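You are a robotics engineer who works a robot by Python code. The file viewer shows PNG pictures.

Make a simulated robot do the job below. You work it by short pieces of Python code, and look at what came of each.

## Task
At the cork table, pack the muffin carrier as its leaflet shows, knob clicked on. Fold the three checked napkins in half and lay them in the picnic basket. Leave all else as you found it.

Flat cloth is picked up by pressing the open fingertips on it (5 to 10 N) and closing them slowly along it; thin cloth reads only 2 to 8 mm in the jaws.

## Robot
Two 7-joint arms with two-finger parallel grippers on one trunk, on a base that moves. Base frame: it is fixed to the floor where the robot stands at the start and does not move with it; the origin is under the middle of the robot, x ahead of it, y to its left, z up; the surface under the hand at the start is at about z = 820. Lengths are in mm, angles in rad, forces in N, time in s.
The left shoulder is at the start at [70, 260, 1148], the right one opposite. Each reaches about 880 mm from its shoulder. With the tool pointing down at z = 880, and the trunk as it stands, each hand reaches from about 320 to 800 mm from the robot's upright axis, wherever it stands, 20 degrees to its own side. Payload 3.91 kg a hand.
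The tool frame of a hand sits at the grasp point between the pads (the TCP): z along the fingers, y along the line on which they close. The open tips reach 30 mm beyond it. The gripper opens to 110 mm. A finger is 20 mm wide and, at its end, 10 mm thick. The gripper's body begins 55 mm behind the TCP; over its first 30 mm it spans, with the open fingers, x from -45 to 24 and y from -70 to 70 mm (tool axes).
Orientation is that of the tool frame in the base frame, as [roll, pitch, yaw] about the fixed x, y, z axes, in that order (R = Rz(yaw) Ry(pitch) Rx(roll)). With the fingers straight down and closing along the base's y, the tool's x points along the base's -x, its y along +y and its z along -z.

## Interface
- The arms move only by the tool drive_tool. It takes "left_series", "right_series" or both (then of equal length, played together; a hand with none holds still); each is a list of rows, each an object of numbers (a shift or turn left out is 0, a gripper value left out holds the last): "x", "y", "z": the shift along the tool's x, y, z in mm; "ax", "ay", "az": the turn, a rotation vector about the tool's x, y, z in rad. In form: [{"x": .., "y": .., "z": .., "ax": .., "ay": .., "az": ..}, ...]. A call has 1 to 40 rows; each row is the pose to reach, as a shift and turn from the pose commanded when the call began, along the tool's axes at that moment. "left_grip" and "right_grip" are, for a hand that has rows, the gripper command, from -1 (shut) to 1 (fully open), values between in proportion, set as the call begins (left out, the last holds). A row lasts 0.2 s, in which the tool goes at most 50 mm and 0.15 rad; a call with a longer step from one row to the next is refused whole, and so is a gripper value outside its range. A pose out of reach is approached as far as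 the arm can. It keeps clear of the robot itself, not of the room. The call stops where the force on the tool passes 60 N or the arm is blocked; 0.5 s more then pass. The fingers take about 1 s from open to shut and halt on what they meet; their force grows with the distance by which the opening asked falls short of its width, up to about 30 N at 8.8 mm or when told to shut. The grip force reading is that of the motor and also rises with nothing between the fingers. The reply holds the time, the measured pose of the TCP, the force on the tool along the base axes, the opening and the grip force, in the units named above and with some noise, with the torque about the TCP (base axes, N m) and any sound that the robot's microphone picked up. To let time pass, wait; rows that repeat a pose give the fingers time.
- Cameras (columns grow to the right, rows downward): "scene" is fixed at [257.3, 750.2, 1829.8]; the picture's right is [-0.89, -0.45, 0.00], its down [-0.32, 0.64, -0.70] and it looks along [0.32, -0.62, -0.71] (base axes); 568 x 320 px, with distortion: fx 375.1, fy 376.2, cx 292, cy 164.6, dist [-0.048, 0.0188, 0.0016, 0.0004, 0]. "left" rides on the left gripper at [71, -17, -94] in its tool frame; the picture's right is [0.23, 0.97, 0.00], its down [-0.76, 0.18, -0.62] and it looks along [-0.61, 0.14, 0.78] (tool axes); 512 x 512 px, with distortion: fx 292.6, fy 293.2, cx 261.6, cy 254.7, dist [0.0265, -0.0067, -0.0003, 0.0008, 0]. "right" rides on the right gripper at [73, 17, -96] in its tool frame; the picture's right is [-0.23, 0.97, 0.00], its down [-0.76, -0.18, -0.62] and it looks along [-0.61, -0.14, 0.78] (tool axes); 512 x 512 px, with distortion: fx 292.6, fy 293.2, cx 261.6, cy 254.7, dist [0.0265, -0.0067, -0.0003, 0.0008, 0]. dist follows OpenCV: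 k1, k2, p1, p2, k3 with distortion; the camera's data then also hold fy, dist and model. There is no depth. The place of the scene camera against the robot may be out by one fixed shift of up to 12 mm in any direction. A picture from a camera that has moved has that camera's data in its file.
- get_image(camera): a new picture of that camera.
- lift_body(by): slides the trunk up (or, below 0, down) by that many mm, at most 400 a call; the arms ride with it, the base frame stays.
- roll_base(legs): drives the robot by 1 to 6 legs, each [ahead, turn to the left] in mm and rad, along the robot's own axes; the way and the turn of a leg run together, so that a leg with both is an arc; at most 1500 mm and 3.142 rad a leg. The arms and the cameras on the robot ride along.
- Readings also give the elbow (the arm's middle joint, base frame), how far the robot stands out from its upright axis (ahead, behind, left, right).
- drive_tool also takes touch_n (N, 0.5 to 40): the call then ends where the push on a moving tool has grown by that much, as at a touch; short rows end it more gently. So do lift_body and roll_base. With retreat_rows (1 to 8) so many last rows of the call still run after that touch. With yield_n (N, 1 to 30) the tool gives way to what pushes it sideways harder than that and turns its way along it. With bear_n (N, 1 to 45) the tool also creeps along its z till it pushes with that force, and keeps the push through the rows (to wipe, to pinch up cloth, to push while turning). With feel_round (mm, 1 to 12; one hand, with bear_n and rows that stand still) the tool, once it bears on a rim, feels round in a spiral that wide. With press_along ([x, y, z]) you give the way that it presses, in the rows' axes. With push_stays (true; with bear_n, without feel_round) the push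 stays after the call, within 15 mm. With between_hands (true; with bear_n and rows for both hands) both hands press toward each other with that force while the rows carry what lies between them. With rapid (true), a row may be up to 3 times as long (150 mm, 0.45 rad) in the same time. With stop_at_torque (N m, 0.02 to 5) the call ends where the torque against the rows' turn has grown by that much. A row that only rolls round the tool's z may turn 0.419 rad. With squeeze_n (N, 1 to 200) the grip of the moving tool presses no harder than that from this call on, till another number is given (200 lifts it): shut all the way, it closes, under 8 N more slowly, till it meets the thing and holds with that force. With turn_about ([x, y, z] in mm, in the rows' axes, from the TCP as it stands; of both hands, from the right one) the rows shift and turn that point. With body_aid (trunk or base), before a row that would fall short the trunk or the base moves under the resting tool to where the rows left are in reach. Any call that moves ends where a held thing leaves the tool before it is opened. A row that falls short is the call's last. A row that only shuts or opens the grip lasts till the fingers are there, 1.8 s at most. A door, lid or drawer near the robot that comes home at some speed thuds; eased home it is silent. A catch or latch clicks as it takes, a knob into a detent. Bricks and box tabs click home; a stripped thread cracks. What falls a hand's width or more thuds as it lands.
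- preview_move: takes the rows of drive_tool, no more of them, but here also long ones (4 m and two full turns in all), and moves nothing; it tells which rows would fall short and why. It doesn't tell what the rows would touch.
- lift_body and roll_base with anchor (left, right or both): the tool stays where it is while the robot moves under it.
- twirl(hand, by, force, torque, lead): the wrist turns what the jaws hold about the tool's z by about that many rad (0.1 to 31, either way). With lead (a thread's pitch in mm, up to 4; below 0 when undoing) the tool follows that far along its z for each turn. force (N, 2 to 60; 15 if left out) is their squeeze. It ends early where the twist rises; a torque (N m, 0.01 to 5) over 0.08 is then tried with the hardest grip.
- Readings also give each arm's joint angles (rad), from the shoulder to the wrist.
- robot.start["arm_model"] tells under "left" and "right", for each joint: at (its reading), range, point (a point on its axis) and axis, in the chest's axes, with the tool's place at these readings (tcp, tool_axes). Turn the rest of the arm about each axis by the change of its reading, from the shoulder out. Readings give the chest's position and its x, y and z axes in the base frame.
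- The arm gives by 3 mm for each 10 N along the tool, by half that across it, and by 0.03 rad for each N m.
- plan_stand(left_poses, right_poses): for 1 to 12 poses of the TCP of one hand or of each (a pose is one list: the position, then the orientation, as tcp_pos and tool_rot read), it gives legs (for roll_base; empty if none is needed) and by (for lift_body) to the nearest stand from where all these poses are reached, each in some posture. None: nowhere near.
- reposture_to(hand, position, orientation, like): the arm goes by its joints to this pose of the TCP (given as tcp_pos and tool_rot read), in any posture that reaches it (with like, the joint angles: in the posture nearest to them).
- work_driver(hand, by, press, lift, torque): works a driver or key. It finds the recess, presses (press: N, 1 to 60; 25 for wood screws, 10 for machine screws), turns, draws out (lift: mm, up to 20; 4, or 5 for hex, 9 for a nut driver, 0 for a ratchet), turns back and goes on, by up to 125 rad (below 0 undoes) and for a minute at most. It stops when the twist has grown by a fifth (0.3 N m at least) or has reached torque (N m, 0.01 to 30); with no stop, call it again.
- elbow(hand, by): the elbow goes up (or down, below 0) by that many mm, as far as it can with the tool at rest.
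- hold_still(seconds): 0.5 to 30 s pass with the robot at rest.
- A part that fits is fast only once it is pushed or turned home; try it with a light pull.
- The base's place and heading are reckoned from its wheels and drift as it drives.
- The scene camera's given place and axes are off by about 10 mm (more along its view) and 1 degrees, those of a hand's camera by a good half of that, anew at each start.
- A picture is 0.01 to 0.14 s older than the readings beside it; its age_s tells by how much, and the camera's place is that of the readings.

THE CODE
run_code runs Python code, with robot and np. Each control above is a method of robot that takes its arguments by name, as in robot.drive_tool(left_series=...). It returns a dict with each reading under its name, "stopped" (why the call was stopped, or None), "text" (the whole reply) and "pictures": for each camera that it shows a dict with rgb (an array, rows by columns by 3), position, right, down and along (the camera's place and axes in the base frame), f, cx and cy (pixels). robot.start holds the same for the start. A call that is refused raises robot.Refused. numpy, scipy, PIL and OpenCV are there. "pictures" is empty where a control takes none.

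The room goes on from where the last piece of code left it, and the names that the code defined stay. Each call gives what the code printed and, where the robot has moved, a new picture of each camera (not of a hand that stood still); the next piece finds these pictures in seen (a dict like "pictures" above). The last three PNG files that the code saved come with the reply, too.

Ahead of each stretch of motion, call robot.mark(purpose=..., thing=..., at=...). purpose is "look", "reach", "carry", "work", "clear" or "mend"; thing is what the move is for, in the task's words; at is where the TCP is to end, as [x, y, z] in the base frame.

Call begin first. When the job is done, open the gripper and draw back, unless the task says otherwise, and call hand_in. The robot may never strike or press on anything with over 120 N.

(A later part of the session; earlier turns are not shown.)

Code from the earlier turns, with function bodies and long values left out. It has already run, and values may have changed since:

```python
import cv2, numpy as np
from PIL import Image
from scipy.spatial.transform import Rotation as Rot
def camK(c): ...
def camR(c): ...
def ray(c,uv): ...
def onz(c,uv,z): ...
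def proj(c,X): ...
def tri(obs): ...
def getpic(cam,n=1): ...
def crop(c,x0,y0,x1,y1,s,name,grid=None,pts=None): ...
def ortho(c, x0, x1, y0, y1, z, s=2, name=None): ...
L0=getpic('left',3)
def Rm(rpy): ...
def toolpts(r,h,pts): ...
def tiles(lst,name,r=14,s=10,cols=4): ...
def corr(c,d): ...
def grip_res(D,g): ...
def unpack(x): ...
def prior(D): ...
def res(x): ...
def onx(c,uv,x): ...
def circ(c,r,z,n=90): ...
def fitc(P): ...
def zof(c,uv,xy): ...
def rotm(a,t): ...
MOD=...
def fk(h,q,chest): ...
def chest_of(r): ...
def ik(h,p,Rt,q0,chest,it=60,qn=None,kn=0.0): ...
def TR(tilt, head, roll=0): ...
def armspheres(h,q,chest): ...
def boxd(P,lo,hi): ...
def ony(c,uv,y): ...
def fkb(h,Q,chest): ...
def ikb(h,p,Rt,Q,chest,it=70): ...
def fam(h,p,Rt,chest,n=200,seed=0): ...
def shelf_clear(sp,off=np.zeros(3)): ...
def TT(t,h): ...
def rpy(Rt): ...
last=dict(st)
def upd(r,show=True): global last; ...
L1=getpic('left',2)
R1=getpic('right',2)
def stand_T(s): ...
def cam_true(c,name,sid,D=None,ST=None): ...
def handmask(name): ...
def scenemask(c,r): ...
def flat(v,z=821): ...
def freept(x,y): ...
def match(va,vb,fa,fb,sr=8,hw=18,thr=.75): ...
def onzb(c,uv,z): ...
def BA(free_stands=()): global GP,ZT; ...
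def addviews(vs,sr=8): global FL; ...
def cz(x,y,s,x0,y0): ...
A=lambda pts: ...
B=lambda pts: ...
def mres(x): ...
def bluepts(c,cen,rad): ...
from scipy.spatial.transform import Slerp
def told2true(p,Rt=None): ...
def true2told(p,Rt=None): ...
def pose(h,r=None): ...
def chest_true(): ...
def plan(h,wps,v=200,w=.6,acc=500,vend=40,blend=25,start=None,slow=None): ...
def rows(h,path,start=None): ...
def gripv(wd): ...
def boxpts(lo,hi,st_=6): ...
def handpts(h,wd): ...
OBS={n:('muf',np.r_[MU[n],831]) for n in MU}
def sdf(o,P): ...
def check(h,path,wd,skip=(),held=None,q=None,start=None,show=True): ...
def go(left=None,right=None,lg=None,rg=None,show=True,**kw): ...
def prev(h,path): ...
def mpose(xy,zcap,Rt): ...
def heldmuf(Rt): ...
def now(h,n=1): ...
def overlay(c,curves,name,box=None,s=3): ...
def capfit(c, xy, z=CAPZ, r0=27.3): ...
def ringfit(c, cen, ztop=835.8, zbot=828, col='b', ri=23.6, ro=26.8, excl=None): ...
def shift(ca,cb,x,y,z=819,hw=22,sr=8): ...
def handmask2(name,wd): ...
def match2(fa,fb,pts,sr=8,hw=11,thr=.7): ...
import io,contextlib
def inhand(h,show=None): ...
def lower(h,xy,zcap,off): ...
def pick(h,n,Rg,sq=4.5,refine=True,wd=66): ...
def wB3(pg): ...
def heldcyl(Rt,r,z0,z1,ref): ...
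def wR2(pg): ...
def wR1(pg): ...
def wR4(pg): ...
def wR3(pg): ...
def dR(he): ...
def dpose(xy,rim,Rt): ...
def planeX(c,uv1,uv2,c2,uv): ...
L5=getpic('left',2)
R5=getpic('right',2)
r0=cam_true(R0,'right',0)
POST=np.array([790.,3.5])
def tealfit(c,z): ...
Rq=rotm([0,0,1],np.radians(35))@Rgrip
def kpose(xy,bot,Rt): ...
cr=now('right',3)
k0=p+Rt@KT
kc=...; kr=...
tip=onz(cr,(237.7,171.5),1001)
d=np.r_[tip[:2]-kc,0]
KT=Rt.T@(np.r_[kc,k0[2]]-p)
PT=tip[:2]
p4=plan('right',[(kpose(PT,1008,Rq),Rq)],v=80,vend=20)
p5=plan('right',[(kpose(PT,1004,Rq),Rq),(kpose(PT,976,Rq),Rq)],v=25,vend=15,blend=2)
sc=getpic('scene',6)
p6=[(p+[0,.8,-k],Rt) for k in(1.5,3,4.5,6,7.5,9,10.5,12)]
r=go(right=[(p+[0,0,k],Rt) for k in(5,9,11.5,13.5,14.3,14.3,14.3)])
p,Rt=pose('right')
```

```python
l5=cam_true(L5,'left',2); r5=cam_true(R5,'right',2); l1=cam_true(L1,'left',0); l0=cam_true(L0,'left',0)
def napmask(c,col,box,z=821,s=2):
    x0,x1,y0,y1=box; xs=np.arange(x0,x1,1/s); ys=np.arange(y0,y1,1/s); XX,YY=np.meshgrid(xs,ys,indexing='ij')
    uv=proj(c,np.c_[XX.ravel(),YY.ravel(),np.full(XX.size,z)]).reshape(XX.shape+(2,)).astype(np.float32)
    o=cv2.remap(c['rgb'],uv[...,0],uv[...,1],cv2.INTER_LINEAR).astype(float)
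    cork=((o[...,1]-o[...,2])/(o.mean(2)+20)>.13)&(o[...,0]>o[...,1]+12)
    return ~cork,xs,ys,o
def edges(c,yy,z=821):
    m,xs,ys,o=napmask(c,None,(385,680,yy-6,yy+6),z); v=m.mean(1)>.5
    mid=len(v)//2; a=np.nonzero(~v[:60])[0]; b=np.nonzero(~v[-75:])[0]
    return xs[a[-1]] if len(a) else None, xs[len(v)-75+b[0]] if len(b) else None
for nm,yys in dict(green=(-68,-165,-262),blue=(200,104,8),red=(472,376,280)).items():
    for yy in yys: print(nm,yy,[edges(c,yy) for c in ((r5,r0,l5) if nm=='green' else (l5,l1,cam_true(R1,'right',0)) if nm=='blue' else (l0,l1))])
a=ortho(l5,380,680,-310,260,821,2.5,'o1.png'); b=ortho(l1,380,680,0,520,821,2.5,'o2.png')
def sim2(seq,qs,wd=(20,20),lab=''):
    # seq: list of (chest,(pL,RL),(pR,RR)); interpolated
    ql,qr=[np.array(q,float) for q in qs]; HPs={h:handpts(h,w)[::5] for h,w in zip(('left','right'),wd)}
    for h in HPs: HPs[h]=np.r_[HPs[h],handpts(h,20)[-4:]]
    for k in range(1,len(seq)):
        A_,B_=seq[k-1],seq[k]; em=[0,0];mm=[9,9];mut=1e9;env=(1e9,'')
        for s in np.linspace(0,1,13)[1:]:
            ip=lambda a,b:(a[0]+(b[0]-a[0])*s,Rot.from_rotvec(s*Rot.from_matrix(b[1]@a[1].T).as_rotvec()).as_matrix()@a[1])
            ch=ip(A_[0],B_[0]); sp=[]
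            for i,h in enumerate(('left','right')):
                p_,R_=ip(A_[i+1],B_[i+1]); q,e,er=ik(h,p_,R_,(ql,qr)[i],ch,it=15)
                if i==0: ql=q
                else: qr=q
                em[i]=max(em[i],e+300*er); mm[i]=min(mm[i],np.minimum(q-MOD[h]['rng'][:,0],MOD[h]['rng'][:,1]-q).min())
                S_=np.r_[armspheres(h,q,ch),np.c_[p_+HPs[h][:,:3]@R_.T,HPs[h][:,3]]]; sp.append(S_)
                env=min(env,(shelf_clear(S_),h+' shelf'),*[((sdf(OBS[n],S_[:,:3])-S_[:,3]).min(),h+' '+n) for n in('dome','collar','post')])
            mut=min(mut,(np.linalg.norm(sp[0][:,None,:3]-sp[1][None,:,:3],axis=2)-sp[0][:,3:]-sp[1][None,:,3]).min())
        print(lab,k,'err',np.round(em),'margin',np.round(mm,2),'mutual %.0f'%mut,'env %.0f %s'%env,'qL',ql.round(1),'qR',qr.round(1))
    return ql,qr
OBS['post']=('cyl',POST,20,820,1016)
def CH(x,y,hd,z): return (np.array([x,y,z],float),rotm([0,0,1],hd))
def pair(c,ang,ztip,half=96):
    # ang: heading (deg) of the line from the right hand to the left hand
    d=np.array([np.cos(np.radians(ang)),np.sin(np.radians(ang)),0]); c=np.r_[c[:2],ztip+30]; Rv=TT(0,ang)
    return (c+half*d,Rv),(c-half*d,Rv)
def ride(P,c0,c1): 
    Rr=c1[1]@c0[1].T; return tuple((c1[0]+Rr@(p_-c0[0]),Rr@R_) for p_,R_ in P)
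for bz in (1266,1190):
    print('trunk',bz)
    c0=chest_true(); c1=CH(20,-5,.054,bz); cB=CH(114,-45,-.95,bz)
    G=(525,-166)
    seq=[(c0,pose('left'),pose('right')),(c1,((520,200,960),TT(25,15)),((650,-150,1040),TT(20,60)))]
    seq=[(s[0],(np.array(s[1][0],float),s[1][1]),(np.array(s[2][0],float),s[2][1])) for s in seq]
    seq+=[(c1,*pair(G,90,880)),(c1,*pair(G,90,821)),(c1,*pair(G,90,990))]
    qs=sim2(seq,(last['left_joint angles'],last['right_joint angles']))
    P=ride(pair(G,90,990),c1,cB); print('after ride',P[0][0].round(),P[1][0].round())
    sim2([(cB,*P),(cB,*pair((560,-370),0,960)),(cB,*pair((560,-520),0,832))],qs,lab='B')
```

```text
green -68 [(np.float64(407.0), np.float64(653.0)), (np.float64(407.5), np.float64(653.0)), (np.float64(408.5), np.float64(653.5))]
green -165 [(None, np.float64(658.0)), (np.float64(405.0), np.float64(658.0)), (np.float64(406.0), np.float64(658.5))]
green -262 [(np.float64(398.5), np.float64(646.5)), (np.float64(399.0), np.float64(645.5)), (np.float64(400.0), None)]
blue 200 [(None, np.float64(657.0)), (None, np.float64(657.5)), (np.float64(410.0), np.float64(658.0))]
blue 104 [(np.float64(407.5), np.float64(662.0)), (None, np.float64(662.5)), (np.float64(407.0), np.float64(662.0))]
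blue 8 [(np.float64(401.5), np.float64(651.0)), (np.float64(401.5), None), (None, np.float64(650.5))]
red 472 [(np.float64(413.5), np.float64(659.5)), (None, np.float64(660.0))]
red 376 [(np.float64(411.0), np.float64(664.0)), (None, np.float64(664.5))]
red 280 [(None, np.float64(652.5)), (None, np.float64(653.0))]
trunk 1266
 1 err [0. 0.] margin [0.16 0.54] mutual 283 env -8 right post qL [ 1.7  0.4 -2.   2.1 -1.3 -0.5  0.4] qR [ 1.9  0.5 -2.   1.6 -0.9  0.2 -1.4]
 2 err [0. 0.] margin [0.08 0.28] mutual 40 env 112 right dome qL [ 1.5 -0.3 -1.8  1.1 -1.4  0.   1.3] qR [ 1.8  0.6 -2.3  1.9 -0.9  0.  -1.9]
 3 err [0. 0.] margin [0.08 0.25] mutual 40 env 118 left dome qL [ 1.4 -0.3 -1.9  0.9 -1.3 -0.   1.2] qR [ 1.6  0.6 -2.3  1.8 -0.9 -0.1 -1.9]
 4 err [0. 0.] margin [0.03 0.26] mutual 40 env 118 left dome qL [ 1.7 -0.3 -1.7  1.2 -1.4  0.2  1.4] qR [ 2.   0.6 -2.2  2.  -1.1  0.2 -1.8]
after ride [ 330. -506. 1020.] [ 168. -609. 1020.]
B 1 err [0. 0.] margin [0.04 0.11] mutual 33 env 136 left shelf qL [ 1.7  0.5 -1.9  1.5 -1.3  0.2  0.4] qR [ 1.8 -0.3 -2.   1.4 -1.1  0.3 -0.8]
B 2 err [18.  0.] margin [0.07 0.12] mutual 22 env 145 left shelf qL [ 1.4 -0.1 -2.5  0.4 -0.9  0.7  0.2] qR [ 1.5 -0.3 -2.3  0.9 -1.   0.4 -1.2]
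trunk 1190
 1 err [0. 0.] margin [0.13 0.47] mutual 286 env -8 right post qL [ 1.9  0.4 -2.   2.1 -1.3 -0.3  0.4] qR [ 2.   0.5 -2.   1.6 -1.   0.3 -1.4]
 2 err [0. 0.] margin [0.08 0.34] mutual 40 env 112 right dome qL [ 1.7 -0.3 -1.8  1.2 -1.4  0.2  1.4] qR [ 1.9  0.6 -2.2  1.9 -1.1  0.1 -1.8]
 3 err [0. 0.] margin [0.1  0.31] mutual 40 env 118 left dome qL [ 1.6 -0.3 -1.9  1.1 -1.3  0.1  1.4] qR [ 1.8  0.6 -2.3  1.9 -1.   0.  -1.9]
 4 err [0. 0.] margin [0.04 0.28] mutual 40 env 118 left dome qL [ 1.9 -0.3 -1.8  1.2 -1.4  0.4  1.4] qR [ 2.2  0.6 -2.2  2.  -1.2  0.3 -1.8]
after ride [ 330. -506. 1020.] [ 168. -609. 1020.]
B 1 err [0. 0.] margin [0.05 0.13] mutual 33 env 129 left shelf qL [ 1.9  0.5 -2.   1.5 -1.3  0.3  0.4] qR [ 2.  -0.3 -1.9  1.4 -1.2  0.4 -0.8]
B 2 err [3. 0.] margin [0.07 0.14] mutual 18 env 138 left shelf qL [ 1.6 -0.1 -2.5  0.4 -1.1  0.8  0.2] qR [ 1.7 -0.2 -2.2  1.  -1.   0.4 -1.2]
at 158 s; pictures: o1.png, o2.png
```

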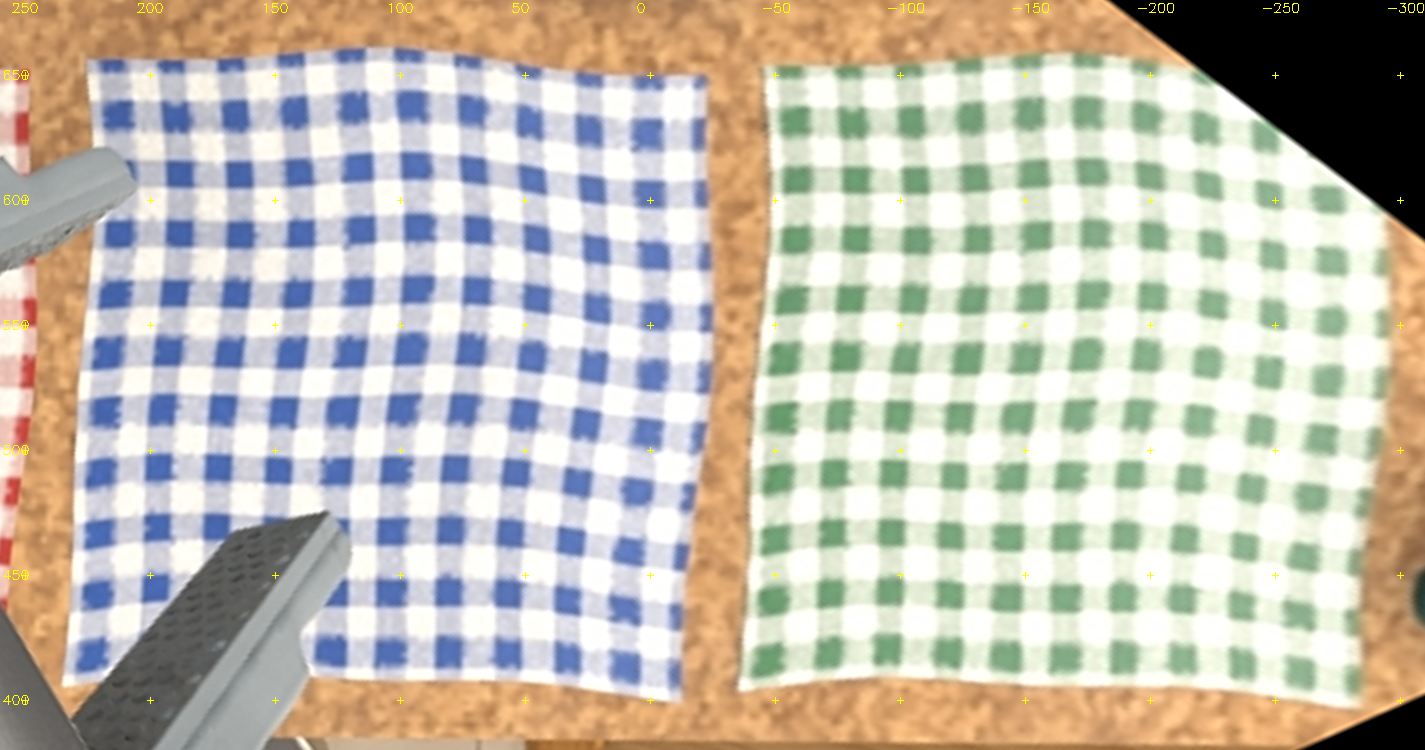

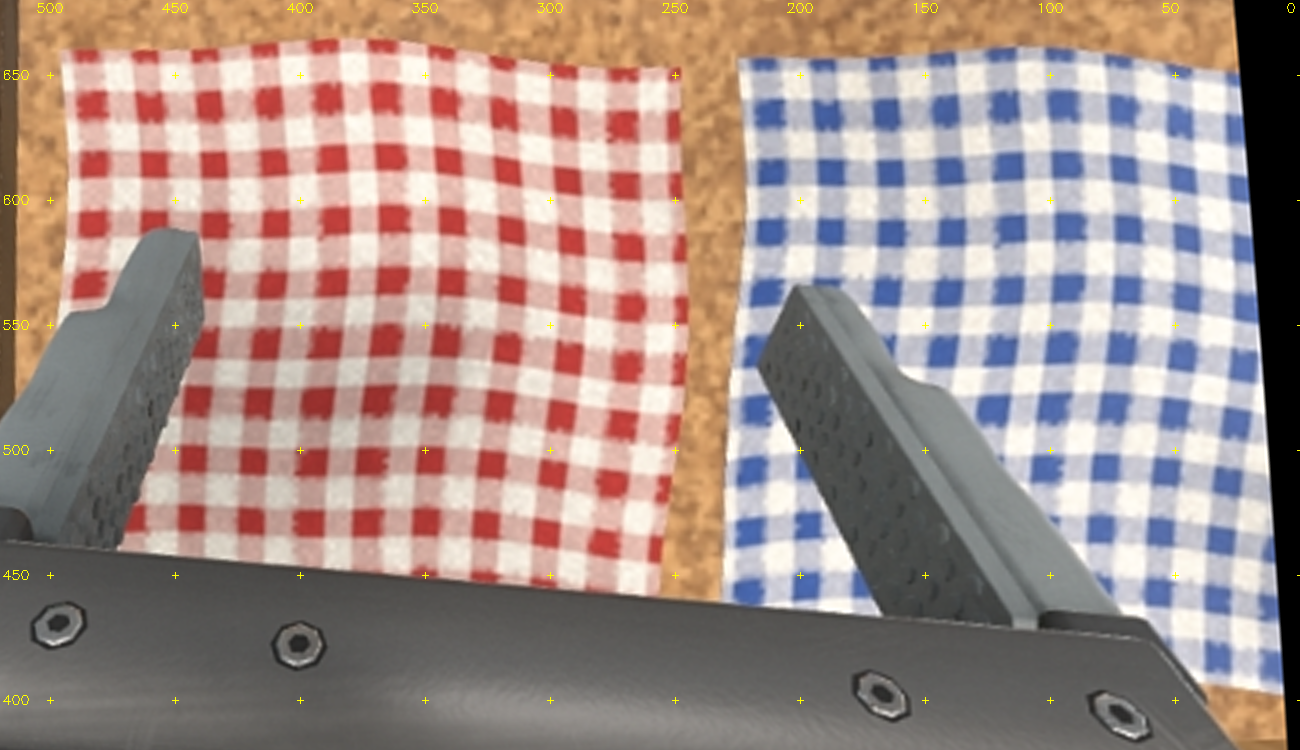

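```python
def pair(c,ang,ztip,half=96,fl=(0,0)):
    d=np.array([np.cos(np.radians(ang)),np.sin(np.radians(ang)),0]); c=np.r_[c[:2],ztip+30]
    return (c+half*d,TT(0,ang+fl[0])),(c-half*d,TT(0,ang+fl[1]))
NAP=dict(green=(526,-166),blue=(530,104),red=(533,375))
def simq(seq,qs):
    with contextlib.redirect_stdout(io.StringIO()) as fo: q=sim2(seq,qs)
    L_=fo.getvalue().strip().split('\n'); return q,L_
import re
def summ(L_):
    e=[list(map(float,re.findall(r'err \[\s*([\d.]+)\s+([\d.]+)',l)[0])) for l in L_]; m=[list(map(float,re.findall(r'margin \[\s*([\d.]+)\s+([\d.]+)',l)[0])) for l in L_]
    return 'err %s margin %s mutual %d env %d'%(np.max(e,0),np.min(m,0),min(int(re.findall(r'mutual (-?\d+)',l)[0]) for l in L_),min(int(re.findall(r'env (-?\d+)',l)[0]) for l in L_))
bz=1266
for fl in((0,0),(0,180),(180,180)):
    print('flip',fl); bx,by=154,-20
    cG=CH(bx,by,-.3,bz); cB=CH(bx,by,-.88,bz); cBl=CH(bx,by,.25,bz); cR=CH(bx,by,.75,bz)
    qs=[]
    for i,h in enumerate(('left','right')):
        F=[f for f in fam(h,*pair(NAP['green'],90,880,fl=fl)[i],cG,n=150) if f[0][0]>.8 and f[0][2]<0]; F.sort(key=lambda f:-f[2]); qs.append(F[0][0]); print('  ',h,F[0][0].round(2),round(F[0][2],2),F[0][3].round())
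    cur=(cG,*pair(NAP['green'],90,880,fl=fl))
    for nm,cN in(('green',cG),('blue',cBl),('red',cR)):
        N=NAP[nm]; P=ride(cur[1:],cur[0],cN)
        qs,L1_=simq([(cN,*P),(cN,*pair(N,90,880,fl=fl)),(cN,*pair(N,90,821,fl=fl)),(cN,*pair(N,90,985,fl=fl))],qs)
        P=ride(pair(N,90,985,fl=fl),cN,cB); cur=(cB,*pair((560,-500),0,950,fl=fl))
        qs,L2_=simq([(cB,*P),(cB,*pair((545,-350),0,960,fl=fl)),(cB,*pair((560,-520),0,832,fl=fl)),cur],qs)
        print('  ',nm,'pick',summ(L1_),'| lay',summ(L2_),'ride',P[0][0].round()[:2],P[1][0].round()[:2])
```

```text
flip (0, 0)
   left [ 1.7   0.03 -2.11  2.09 -1.03 -0.14  2.28] 0.42 [ 655.   83. 1298.]
   right [ 1.7   0.23 -2.14  2.   -1.03 -0.1  -1.73] 0.43 [ 483. -456. 1299.]
   green pick err [0. 0.] margin [0.3  0.37] mutual 40 env 35 | lay err [46.  0.] margin [0.05 0.29] mutual 10 env 169 ride [ 438. -266.] [ 333. -426.]
   blue pick err [0. 0.] margin [0.03 0.29] mutual 35 env -42 | lay err [59.  0.] margin [0.04 0.31] mutual 16 env 111 ride [ 513. -266.] [ 340. -348.]
   red pick err [0. 0.] margin [0.08 0.34] mutual 21 env 42 | lay err [51.  0.] margin [0.09 0.31] mutual 13 env 140 ride [ 622. -427.] [ 430. -416.]
flip (0, 180)
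   left [ 1.7   0.03 -2.11  2.09 -1.03 -0.14  2.28] 0.42 [ 655.   83. 1298.]
   right [ 1.69  0.23 -2.11  2.   -1.05 -0.1   1.41] 0.41 [ 482. -459. 1295.]
   green pick err [0. 0.] margin [0.3  0.34] mutual 75 env 35 | lay err [46.  0.] margin [0.05 0.27] mutual 10 env 169 ride [ 438. -266.] [ 333. -426.]
   blue pick err [0. 0.] margin [0.03 0.3 ] mutual 35 env -42 | lay err [59.  0.] margin [0.04 0.32] mutual 16 env 111 ride [ 513. -266.] [ 340. -348.]
   red pick err [0. 0.] margin [0.08 0.31] mutual 21 env 40 | lay err [51.  0.] margin [0.09 0.32] mutual 13 env 140 ride [ 622. -427.] [ 430. -416.]
flip (180, 180)
   left [ 1.71  0.02 -2.14  2.09 -1.01 -0.14 -0.85] 0.42 [ 653.   80. 1303.]
   right [ 1.69  0.23 -2.11  2.   -1.05 -0.1   1.41] 0.41 [ 482. -459. 1295.]
   green pick err [0. 0.] margin [0.3  0.34] mutual 40 env 37 | lay err [45.  0.] margin [0.03 0.27] mutual 14 env 174 ride [ 438. -266.] [ 333. -426.]
   blue pick err [0. 0.] margin [0.09 0.3 ] mutual 32 env -42 | lay err [51.  0.] margin [0.07 0.32] mutual 21 env 117 ride [ 513. -266.] [ 340. -348.]
   red pick err [0. 0.] margin [0.08 0.31] mutual 21 env 40 | lay err [51.  0.] margin [0.08 0.32] mutual 21 env 138 ride [ 622. -427.] [ 430. -416.]
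at 158 s; pictures: none, as the robot has not moved
```

```python
res_=[]
fl=(180,180)
for bz in(1266,1190):
  for bx,by in((170,-60),(210,-60),(210,-110),(250,-60),(250,-110)):
    for hd in(-.9,-1.05,-1.2):
        cB=CH(bx,by,hd,bz); Rr=rotm([0,0,1],hd)
        c0=np.array([bx,by,0])+Rr@[480,0,0]; P=pair(c0,np.degrees(hd)+90+8,985,fl=fl)
        qs=[ik(h,*P[i],q,cB,it=80)[0] for i,(h,q) in enumerate((('left',[1.9,.25,-2.1,1.9,-1.1,0,-1.2]),('right',[1.9,.25,-2.1,1.9,-1.1,0,1.2])))]
        qs,L2_=simq([(cB,*P),(cB,*pair((545,-350),0,960,fl=fl)),(cB,*pair((560,-520),0,832,fl=fl))],qs)
        print(bz,bx,by,hd,summ(L2_),'q4',qs[0][3].round(1),qs[1][3].round(1))
```

```text
1266 170 -60 -0.9 err [0. 0.] margin [0.06 0.23] mutual 25 env 170 q4 0.6 1.3
1266 170 -60 -1.05 err [0. 0.] margin [0.21 0.12] mutual 30 env 143 q4 1.0 1.1
1266 170 -60 -1.2 err [ 0. 44.] margin [0.26 0.08] mutual 34 env 121 q4 1.3 0.9
1266 210 -60 -0.9 err [0. 0.] margin [0.15 0.25] mutual 25 env 142 q4 0.8 1.5
1266 210 -60 -1.05 err [0. 0.] margin [0.25 0.19] mutual 30 env 116 q4 1.1 1.3
1266 210 -60 -1.2 err [0. 0.] margin [0.28 0.05] mutual 34 env 94 q4 1.3 1.1
1266 210 -110 -0.9 err [0. 0.] margin [0.27 0.14] mutual 25 env 121 q4 1.1 1.6
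1266 210 -110 -1.05 err [0. 0.] margin [0.29 0.1 ] mutual 30 env 97 q4 1.4 1.4
1266 210 -110 -1.2 err [ 0. 47.] margin [0.15 0.04] mutual 34 env 78 q4 1.6 1.2
1266 250 -60 -0.9 err [0. 0.] margin [0.2  0.18] mutual 25 env 117 q4 0.9 1.7
1266 250 -60 -1.05 err [0. 0.] margin [0.28 0.25] mutual 30 env 92 q4 1.2 1.5
1266 250 -60 -1.2 err [0. 0.] margin [0.25 0.13] mutual 34 env 73 q4 1.4 1.3
1266 250 -110 -0.9 err [ 0. 29.] margin [0.3  0.08] mutual 25 env 96 q4 1.2 1.8
1266 250 -110 -1.05 err [0. 0.] margin [0.23 0.15] mutual 30 env 75 q4 1.4 1.6
1266 250 -110 -1.2 err [0. 0.] margin [0.08 0.03] mutual 34 env 58 q4 1.6 1.4
1190 170 -60 -0.9 err [0. 0.] margin [0.16 0.21] mutual 25 env 141 q4 0.8 1.5
1190 170 -60 -1.05 err [0. 0.] margin [0.26 0.15] mutual 30 env 136 q4 1.1 1.2
1190 170 -60 -1.2 err [ 0. 22.] margin [0.27 0.03] mutual 34 env 124 q4 1.4 0.8
1190 210 -60 -0.9 err [0. 0.] margin [0.22 0.23] mutual 25 env 126 q4 0.9 1.6
1190 210 -60 -1.05 err [0. 0.] margin [0.3  0.22] mutual 30 env 120 q4 1.2 1.4
1190 210 -60 -1.2 err [0. 0.] margin [0.28 0.08] mutual 34 env 97 q4 1.4 1.2
1190 210 -110 -0.9 err [0. 0.] margin [0.33 0.11] mutual 25 env 127 q4 1.3 1.7
1190 210 -110 -1.05 err [0. 0.] margin [0.25 0.13] mutual 30 env 101 q4 1.5 1.6
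1190 210 -110 -1.2 err [ 0. 24.] margin [0.1  0.03] mutual 34 env 80 q4 1.7 1.4
1190 250 -60 -0.9 err [0. 0.] margin [0.25 0.15] mutual 25 env 107 q4 1.0 1.8
1190 250 -60 -1.05 err [0. 0.] margin [0.33 0.25] mutual 30 env 95 q4 1.3 1.6
1190 250 -60 -1.2 err [0. 0.] margin [0.21 0.16] mutual 34 env 74 q4 1.5 1.4
1190 250 -110 -0.9 err [ 0. 30.] margin [0.33 0.04] mutual 25 env 101 q4 1.3 1.9
1190 250 -110 -1.05 err [0. 0.] margin [0.18 0.15] mutual 30 env 77 q4 1.5 1.7
1190 250 -110 -1.2 err [0. 0.] margin [0.04 0.07] mutual 34 env 68 q4 1.7 1.5
at 158 s; pictures: none, as the robot has not moved
```

```python
FLIP=(180,180)
def pr2(c,ang,ztip,half=96.5): return pair(c,ang,ztip,half,FLIP)
def arc(ch,s,t):
    hd=np.arctan2(ch[1][1,0],ch[1][0,0]); chord=s*np.sinc(t/2/np.pi)
    return CH(ch[0][0]+chord*np.cos(hd+t/2),ch[0][1]+chord*np.sin(hd+t/2),hd+t,ch[0][2])
def hdg(ch): return np.arctan2(ch[1][1,0],ch[1][0,0])
def plan2(wl,wr,v=180,w=.55,acc=400,vend=30,blend=30,start=None):
    """two hands, one shared timing"""
    st_=start or (pose('left'),pose('right')); W=[[st_[0]]+list(wl),[st_[1]]+list(wr)]; k=v/w
    seg=[max(max(np.linalg.norm(np.array(a[i+1][0])-a[i][0]),k*np.linalg.norm(Rot.from_matrix(a[i+1][1]@a[i][1].T).as_rotvec()),1e-3) for a in W) for i in range(len(wl))]
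    s=np.r_[0,np.cumsum(seg)]; n=max(int(s[-1]),20); u=np.linspace(0,s[-1],n)
    vv=np.minimum.reduce([np.full(n,float(v)),np.sqrt(vend**2+2*acc*u),np.sqrt(vend**2+2*acc*.6*(s[-1]-u))])
    t=np.r_[0,np.cumsum(np.diff(u)/(.5*(vv[1:]+vv[:-1])))]; N=max(1,int(np.ceil(t[-1]/.2))); tt=np.linspace(0,t[-1],N+1)[1:]; out=[]
    for a in W:
        P=np.array([np.interp(u,s,np.array([x[0] for x in a],float)[:,i]) for i in range(3)]).T; Q=Slerp(s,Rot.from_matrix([x[1] for x in a]))(np.clip(u,0,s[-1])).as_quat()
        for i in range(1,n):
            if Q[i]@Q[i-1]<0: Q[i]*=-1
        X=np.c_[P,Q]; b=min(int(blend*n/s[-1]),n//2-1)
        if b>0:
            Xp=np.r_[2*X[0]-X[b:0:-1],X,2*X[-1]-X[-2:-b-2:-1]]; ker=np.hanning(2*b+3)[1:-1]; ker/=ker.sum(); X=np.array([np.convolve(Xp[:,i],ker,'valid') for i in range(7)]).T
        Y=np.array([np.interp(tt,t,X[:,i]) for i in range(7)]).T; out.append([(y[:3],Rot.from_quat(y[3:]).as_matrix()) for y in Y])
    return out
def chk2(PL,PR,ch=None,qs=None,start=None,lab=''):
    ch=ch or chest_true(); qs=qs or (last['left_joint angles'],last['right_joint angles']); st_=start or (pose('left'),pose('right'))
    idx=sorted(set(list(range(0,len(PL),2))+[len(PL)-1]))
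    qs,L_=simq([(ch,*st_)]+[(ch,PL[i],PR[i]) for i in idx],qs); print(lab,len(PL),'rows',summ(L_),'qL',qs[0].round(2),'qR',qs[1].round(2)); return qs
def chkride(P,c0,s,t,qs):
    seq=[(c0,*P)]+[(arc(c0,s*f,t*f),*ride(P,c0,arc(c0,s*f,t*f))) for f in(.25,.5,.75,1)]
    _,L_=simq(seq,qs); print('ride',summ(L_),'to',seq[-1][0][0].round(),round(hdg(seq[-1][0]),2),seq[-1][1][0].round(),seq[-1][2][0].round()); return seq[-1]
c0=chest_true(); cG=arc(c0,90,-.45); G=(526.5,-168.5); GA=87.7
Ppre=ride(pr2(G,GA,895),cG,c0); print(Ppre[0][0],Ppre[1][0])
p,Rt=pose('right'); pl_,Rl_=pose('left')
wr=[(p+[-22,-20,26],Rt),(np.array([660,-75,1040.]),TT(22,15)),(np.array([560,-70,980.]),TT(8,-30)),Ppre[1]]
mid=lambda f:(pl_+(Ppre[0][0]-pl_)*f,Rot.from_rotvec(f*Rot.from_matrix(Ppre[0][1]@Rl_.T).as_rotvec()).as_matrix()@Rl_)
PL,PR=plan2([mid(.07),mid(.4),mid(.72),Ppre[0]],wr,v=200,w=.6)
OBS['post']=('cyl',POST,20,820,1016); qs=chk2(PL,PR); check('right',PR,60,skip=['post'])
e=chkride(Ppre,c0,90,-.45,qs)
a,b=plan2(*zip(pr2(G,GA,821),pr2(G,GA,900),pr2((540,-160),80,1005,95)),start=e[1:]); qs=chk2(a,b,e[0],qs,e[1:])
e=chkride((a[-1],b[-1]),e[0],125,-.6,qs)
a,b=plan2(*zip(pr2((530,-365),12,1000,95),pr2((560,-360),0,950,95),pr2((560,-470),0,900,95),pr2((560,-520),0,832,95)),start=e[1:]); qs=chk2(a,b,e[0],qs,e[1:])
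```

```text
[423.388 131.825 924.726] [500.293 -45.185 924.801]
 20 rows err [0. 0.] margin [0.31 0.03] mutual 41 env -10 qL [ 1.66  0.25 -2.01  2.07 -1.16 -0.12 -1.  ] qR [ 1.49  0.17 -1.72  1.69 -1.42 -0.1   1.16]
right 20 rows; ikerr 0.1 margin 0.03 q [ 1.49  0.17 -1.72  1.69 -1.42 -0.1   1.16] | hand-collar 22@0, hand-shelf 23@0, hand-dome 41@0
ride err [0. 0.] margin [0.31 0.05] mutual 41 env 60 to [ 109.  -19. 1267.] -0.4 [530. -72. 925.] [ 523. -265.  925.]
 10 rows err [0. 0.] margin [0.25 0.03] mutual 38 env 48 qL [ 1.9   0.33 -1.91  2.13 -1.22  0.15 -1.15] qR [ 1.74  0.15 -1.7   1.8  -1.44  0.14  1.42]
ride err [0. 0.] margin [0.25 0.03] mutual 38 env 84 to [ 203.  -98. 1267.] -1.0 [ 546. -390. 1035.] [ 413. -526. 1035.]
 16 rows err [0. 0.] margin [0.25 0.03] mutual 30 env 107 qL [ 1.55  0.16 -2.15  1.19 -1.01  0.19 -2.63] qR [ 1.46 -0.03 -1.93  1.39 -1.2  -0.04  2.01]
at 158 s; pictures: none, as the robot has not moved
```

```python
robot.mark(purpose='clear',thing='knob',at=(p+[-22,-20,26]).round().tolist())
go(right=[pose('right')],rg=62,show=False)
p,Rt=pose('right'); wr[0]=(p+[-22,-20,26],Rt)
PL,PR=plan2([mid(.07),mid(.4),mid(.72),Ppre[0]],wr,v=200,w=.6)
print(robot.preview_move(left_series=rows('left',PL),right_series=rows('right',PR))['text'])
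robot.mark(purpose='reach',thing='green checked napkin',at=[523,-265,851])
r=go(left=PL,right=PR,lg=62,rg=62); assert r['stopped'] is None
r=upd(robot.roll_base(legs=[[90,-.45]])); print(last['chest position'],last['robot x, y, heading'])
```

```text
every row is in reach
t 163.9 stopped None
  left [423.5, 131.2, 924.9] [3.142, 0.002, -1.155] F [-0.4, 0.1, 0.1] w 61.6 gf 0.1 q [1.658, 0.246, -2.009, 2.072, -1.164, -0.12, -0.997] el [447.0, 343.0, 1287.0]
  right [501.0, -45.2, 927.4] [-3.138, -0.003, -1.162] F [0.4, 0.3, 0.1] w 61.9 gf 0.0 q [1.613, 0.138, -1.916, 1.726, -1.232, -0.016, 1.222] el [484.0, -264.0, 1273.0]
   ["left joints allow a turn about the tool's z of: [1.92, -4.014]", "right joints allow a turn about the tool's z of: [1.745, -4.363]"]
t 165.7 stopped None
  left [527.7, -68.3, 924.8] [3.14, 0.002, -1.602] F [-0.4, 0.4, -0.1] w 61.6 gf 0.1 q [1.656, 0.248, -2.009, 2.068, -1.164, -0.117, -1.0] el [640.0, 112.0, 1287.0]
  right [521.0, -260.9, 928.0] [-3.14, -0.002, -1.607] F [0.1, 0.0, 0.3] w 61.9 gf 0.0 q [1.613, 0.14, -1.915, 1.724, -1.23, -0.012, 1.218] el [411.0, -453.0, 1273.0]
[105.1, -17.2, 1267.9] [105.3, -15.7, -0.392]
at 166 s; pictures: scene, right, left
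```

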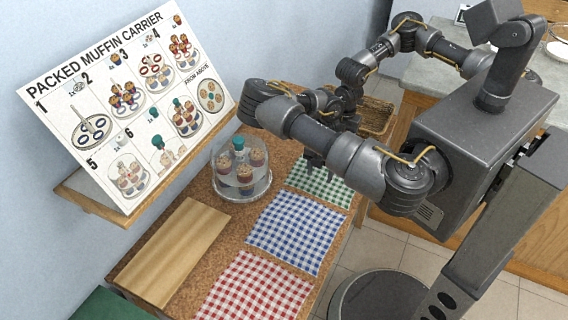

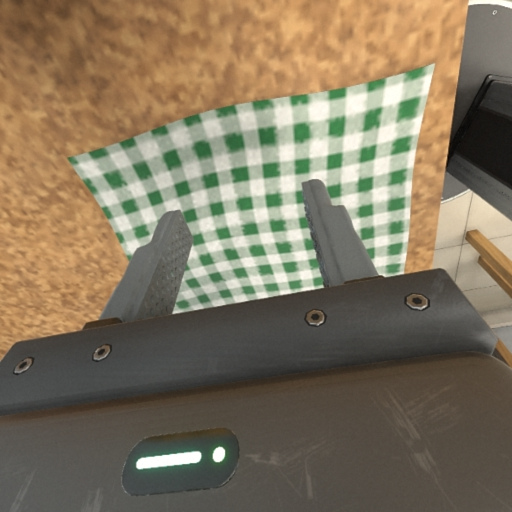

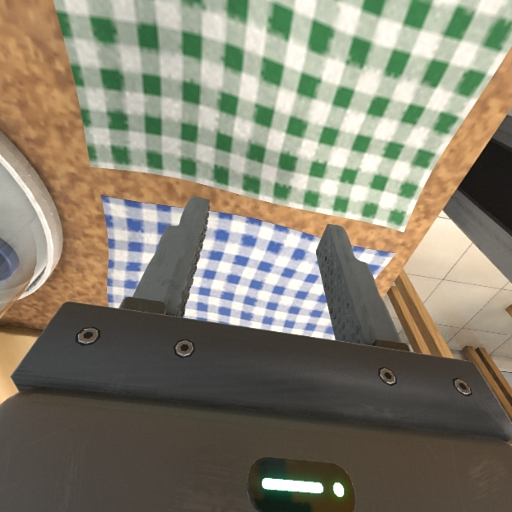

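```python
cl=now('left',2); cr=now('right',2)
for c,uvs in((cr,[(68,159),(434,64)]),(cl,[(90,165),(404,231)])): print([onz(c,uv,821).round(1) for uv in uvs])
for yy in(-60,-72,-85): print('L',yy,edges(cl,yy))
for yy in(-255,-265,-275): print('R',yy,edges(cr,yy))
a=ortho(cl,370,690,-200,40,821,2.5); b=ortho(cr,370,690,-340,-150,821,2.5); Image.fromarray(np.hstack([a,b])).save('o1.png')
sc=getpic('scene',6); crop(sc,200,120,285,210,11,'c1.png',5)
```

```text
[array([ 643.9, -293.2,  821. ]), array([ 392.6, -283.5,  821. ])]
[array([651.8, -49.2, 821. ]), array([400.8, -38.1, 821. ])]
L -60 (np.float64(404.0), np.float64(652.5))
L -72 (np.float64(406.0), np.float64(652.0))
L -85 (np.float64(406.0), np.float64(652.0))
R -255 (np.float64(397.0), np.float64(644.5))
R -265 (np.float64(395.5), np.float64(644.5))
R -275 (np.float64(393.5), np.float64(645.0))
at 166 s; pictures: o1.png, c1.png
```

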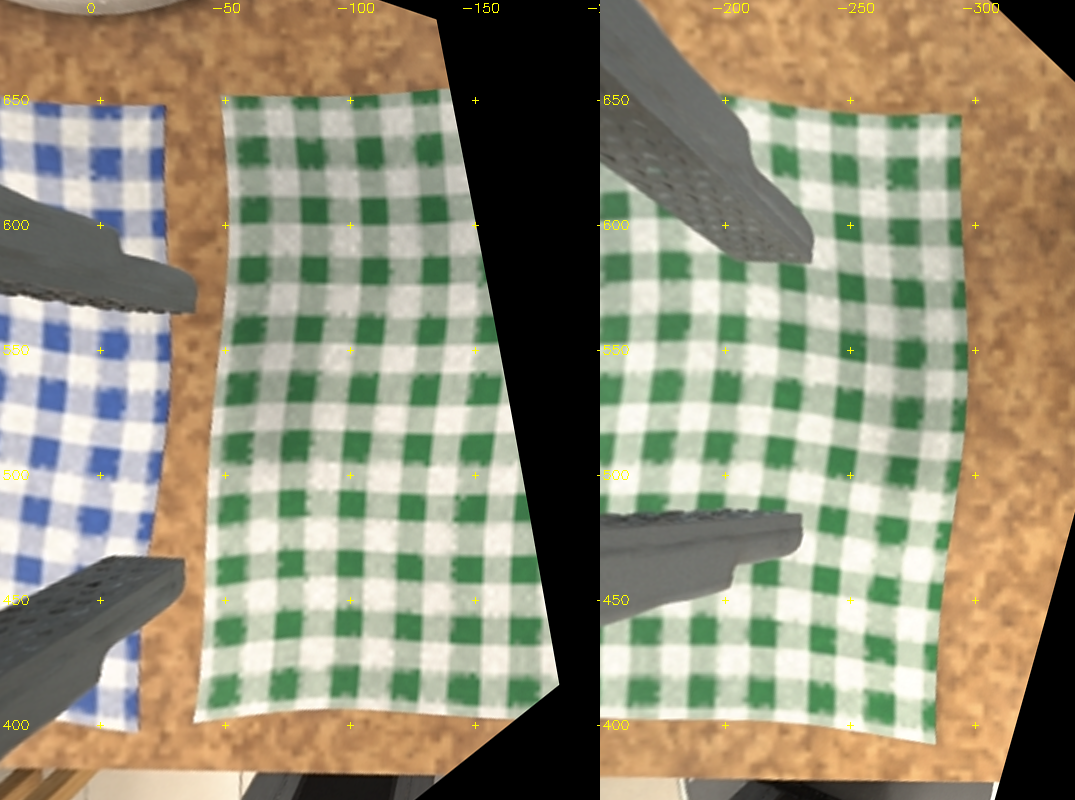

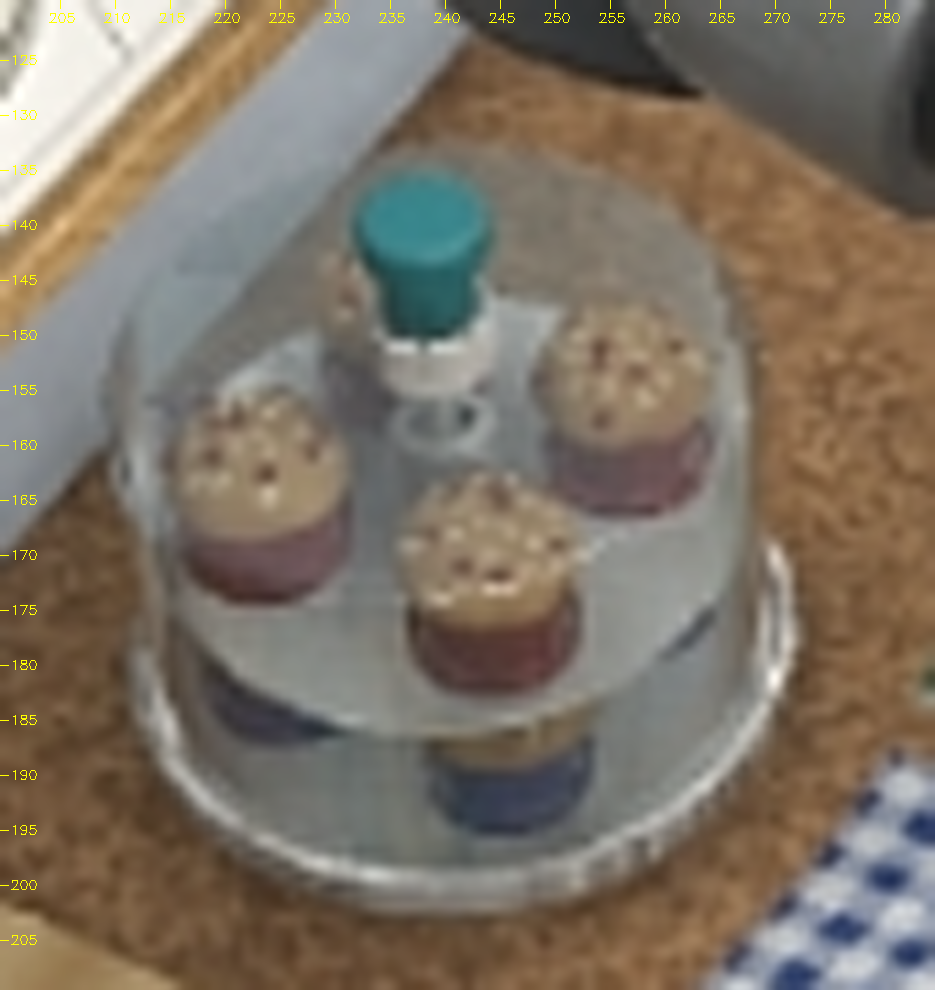

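```python
def pairpts(L_,R_,ztip):
    L_=np.array(L_,float);R_=np.array(R_,float); d=L_-R_; ang=np.degrees(np.arctan2(d[1],d[0])); return pr2((L_+R_)/2,ang,ztip,np.linalg.norm(d)/2)
PP=pairpts((529,-73),(520.5,-268),825)
up=lambda P,dz:tuple((p_+[0,0,dz],R_) for p_,R_ in P)
a,b=plan2(*zip(up(PP,25),PP),v=110,vend=20); chk2(a,b)
r=go(left=a,right=b,lg=42,rg=42)
still=[dict(x=0,y=0,z=0)]
r=upd(robot.drive_tool(left_series=still*3,right_series=still*3,bear_n=7))
```

```text
5 rows err [0. 0.] margin [0.3  0.24] mutual 41 env 53 qL [ 1.51  0.22 -2.08  1.92 -1.09 -0.23 -1.12] qR [ 1.48  0.13 -1.99  1.6  -1.14 -0.1   1.12]
t 167.1 stopped None
  left [529.8, -74.0, 854.1] [3.138, 0.003, -1.607] F [-0.3, 0.2, 0.0] w 43.3 gf 0.1 q [1.506, 0.222, -2.07, 1.92, -1.105, -0.225, -1.126] el [636.0, 104.0, 1229.0]
  right [522.0, -269.3, 854.0] [3.14, -0.002, -1.616] F [0.4, -0.2, 0.0] w 42.2 gf 0.3 q [1.473, 0.127, -1.981, 1.593, -1.152, -0.105, 1.115] el [409.0, -448.0, 1219.0]
   ["left joints allow a turn about the tool's z of: [1.92, -4.189]", "right joints allow a turn about the tool's z of: [1.92, -4.363]"]
t 168.3 stopped None
  left [529.5, -73.9, 850.4] [-3.142, 0.002, -1.609] F [0.3, 0.3, 5.6] w 40.7 gf 0.9 q [1.497, 0.22, -2.073, 1.911, -1.1, -0.232, -1.134] el [636.0, 103.0, 1226.0]
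  right [521.4, -268.8, 850.8] [3.142, -0.003, -1.616] F [0.2, -1.2, 8.5] w 42.2 gf 0.2 q [1.466, 0.124, -1.984, 1.585, -1.148, -0.11, 1.11] el [409.0, -448.0, 1216.0]
   ["left joints allow a turn about the tool's z of: [1.92, -4.189]", "right joints allow a turn about the tool's z of: [1.92, -4.363]"]
at 168 s; pictures: scene, right, left
```

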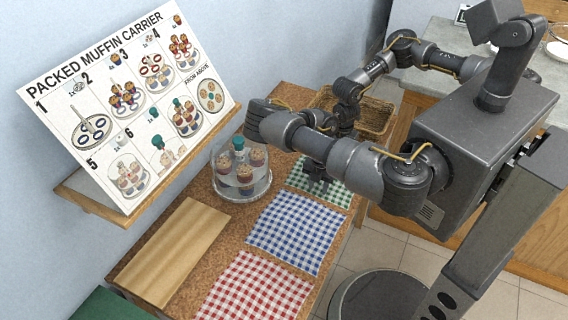

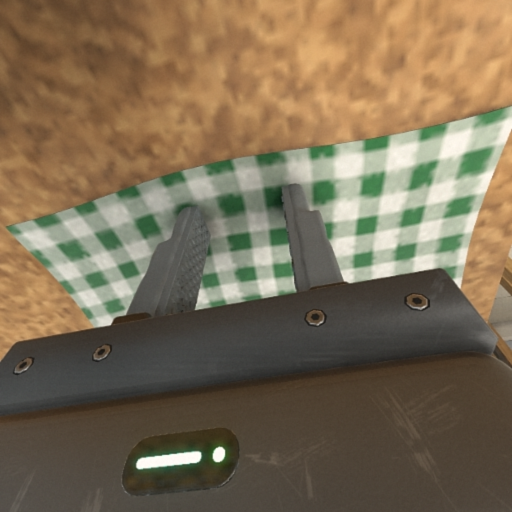

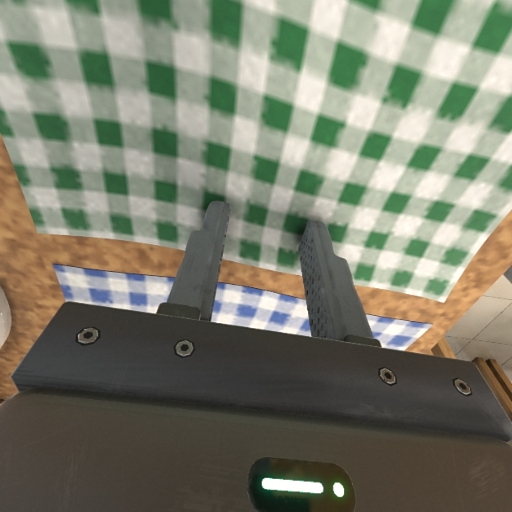

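```python
robot.mark(purpose='work',thing='green checked napkin',at=[521,-269,851])
r=upd(robot.drive_tool(left_series=still*8,right_series=still*8,bear_n=7,left_grip=-1,right_grip=-1,squeeze_n=7.9))
```

```text
t 173.1 stopped None
  left [528.8, -73.9, 850.4] [-3.136, 0.002, -1.616] F [0.7, 0.4, 7.6] w 2.3 gf 9.3 q [1.496, 0.218, -2.073, 1.915, -1.103, -0.241, -1.136] el [635.0, 103.0, 1225.0]
  right [521.0, -268.4, 850.8] [-3.14, 0.0, -1.614] F [-0.8, 0.1, 8.0] w 2.3 gf 9.2 q [1.464, 0.127, -1.981, 1.588, -1.148, -0.113, 1.108] el [409.0, -449.0, 1215.0]
   ["left joints allow a turn about the tool's z of: [1.92, -4.189]", "right joints allow a turn about the tool's z of: [1.92, -4.363]"]
at 173 s; pictures: scene, right, left
```

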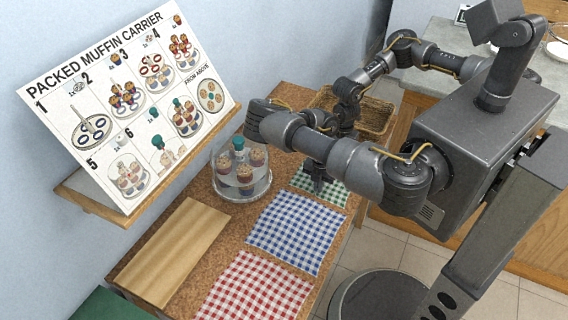

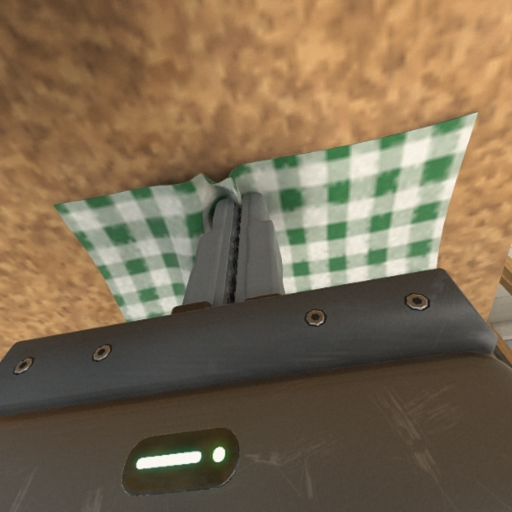

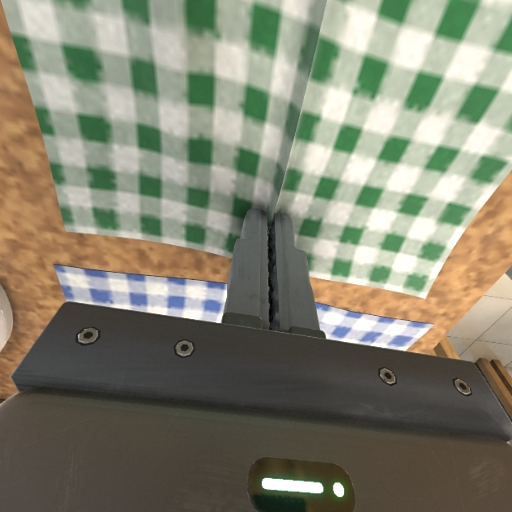

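```python
cl=now('left',2); cr=now('right',2)
print([edges(cl,yy) for yy in(-72,-110)],[edges(cr,yy) for yy in(-265,)])
a=ortho(cl,370,690,-200,40,821,2.5); b=ortho(cr,370,690,-340,-150,821,2.5); Image.fromarray(np.hstack([a,b])).save('o1.png')
P0=(pose('left'),pose('right')); d=P0[0][0]-P0[1][0]; HALF=np.linalg.norm(d[:2])/2; ang=np.degrees(np.arctan2(d[1],d[0])); cen=(P0[0][0]+P0[1][0])[:2]/2; print(HALF,ang,cen)
a,b=plan2(*zip(pr2(cen,ang,880,HALF-1),pr2(cen,ang,935,HALF-1.5),pr2(cen+[10,8],ang-6,1003,HALF-1.5)),v=110,vend=20,acc=200); qs=chk2(a,b)
r=go(left=a,right=b,lg=0,rg=0,squeeze_n=200)
sc=getpic('scene',4); crop(sc,260,90,400,220,8,'c1.png',10)
```

```text
[(np.float64(414.5), np.float64(642.5)), (np.float64(414.5), np.float64(642.5))] [(np.float64(412.5), np.float64(642.5))]
97.32816909815985 87.61271531915034 [ 524.242 -171.149]
 11 rows err [0. 0.] margin [0.23 0.1 ] mutual 40 env 54 qL [ 1.88  0.32 -1.88  2.12 -1.24  0.14 -1.11] qR [ 1.78  0.16 -1.77  1.8  -1.36  0.17  1.39]
t 175.8 stopped None
  left [550.1, -68.1, 1030.3] [3.138, -0.004, -1.709] F [-0.4, 0.2, -0.2] w 1.9 gf 29.8 q [1.895, 0.316, -1.916, 2.121, -1.201, 0.141, -1.107] el [630.0, 142.0, 1375.0]
  right [521.3, -258.3, 1031.0] [3.136, 0.0, -1.712] F [0.4, -0.1, 0.2] w 1.9 gf 30.0 q [1.855, 0.143, -1.885, 1.819, -1.241, 0.213, 1.412] el [398.0, -449.0, 1364.0]
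   ["left joints allow a turn about the tool's z of: [1.92, -4.014]", "right joints allow a turn about the tool's z of: [1.571, -4.538]"]
at 176 s; pictures: scene, right, left, o1.png, c1.png
```

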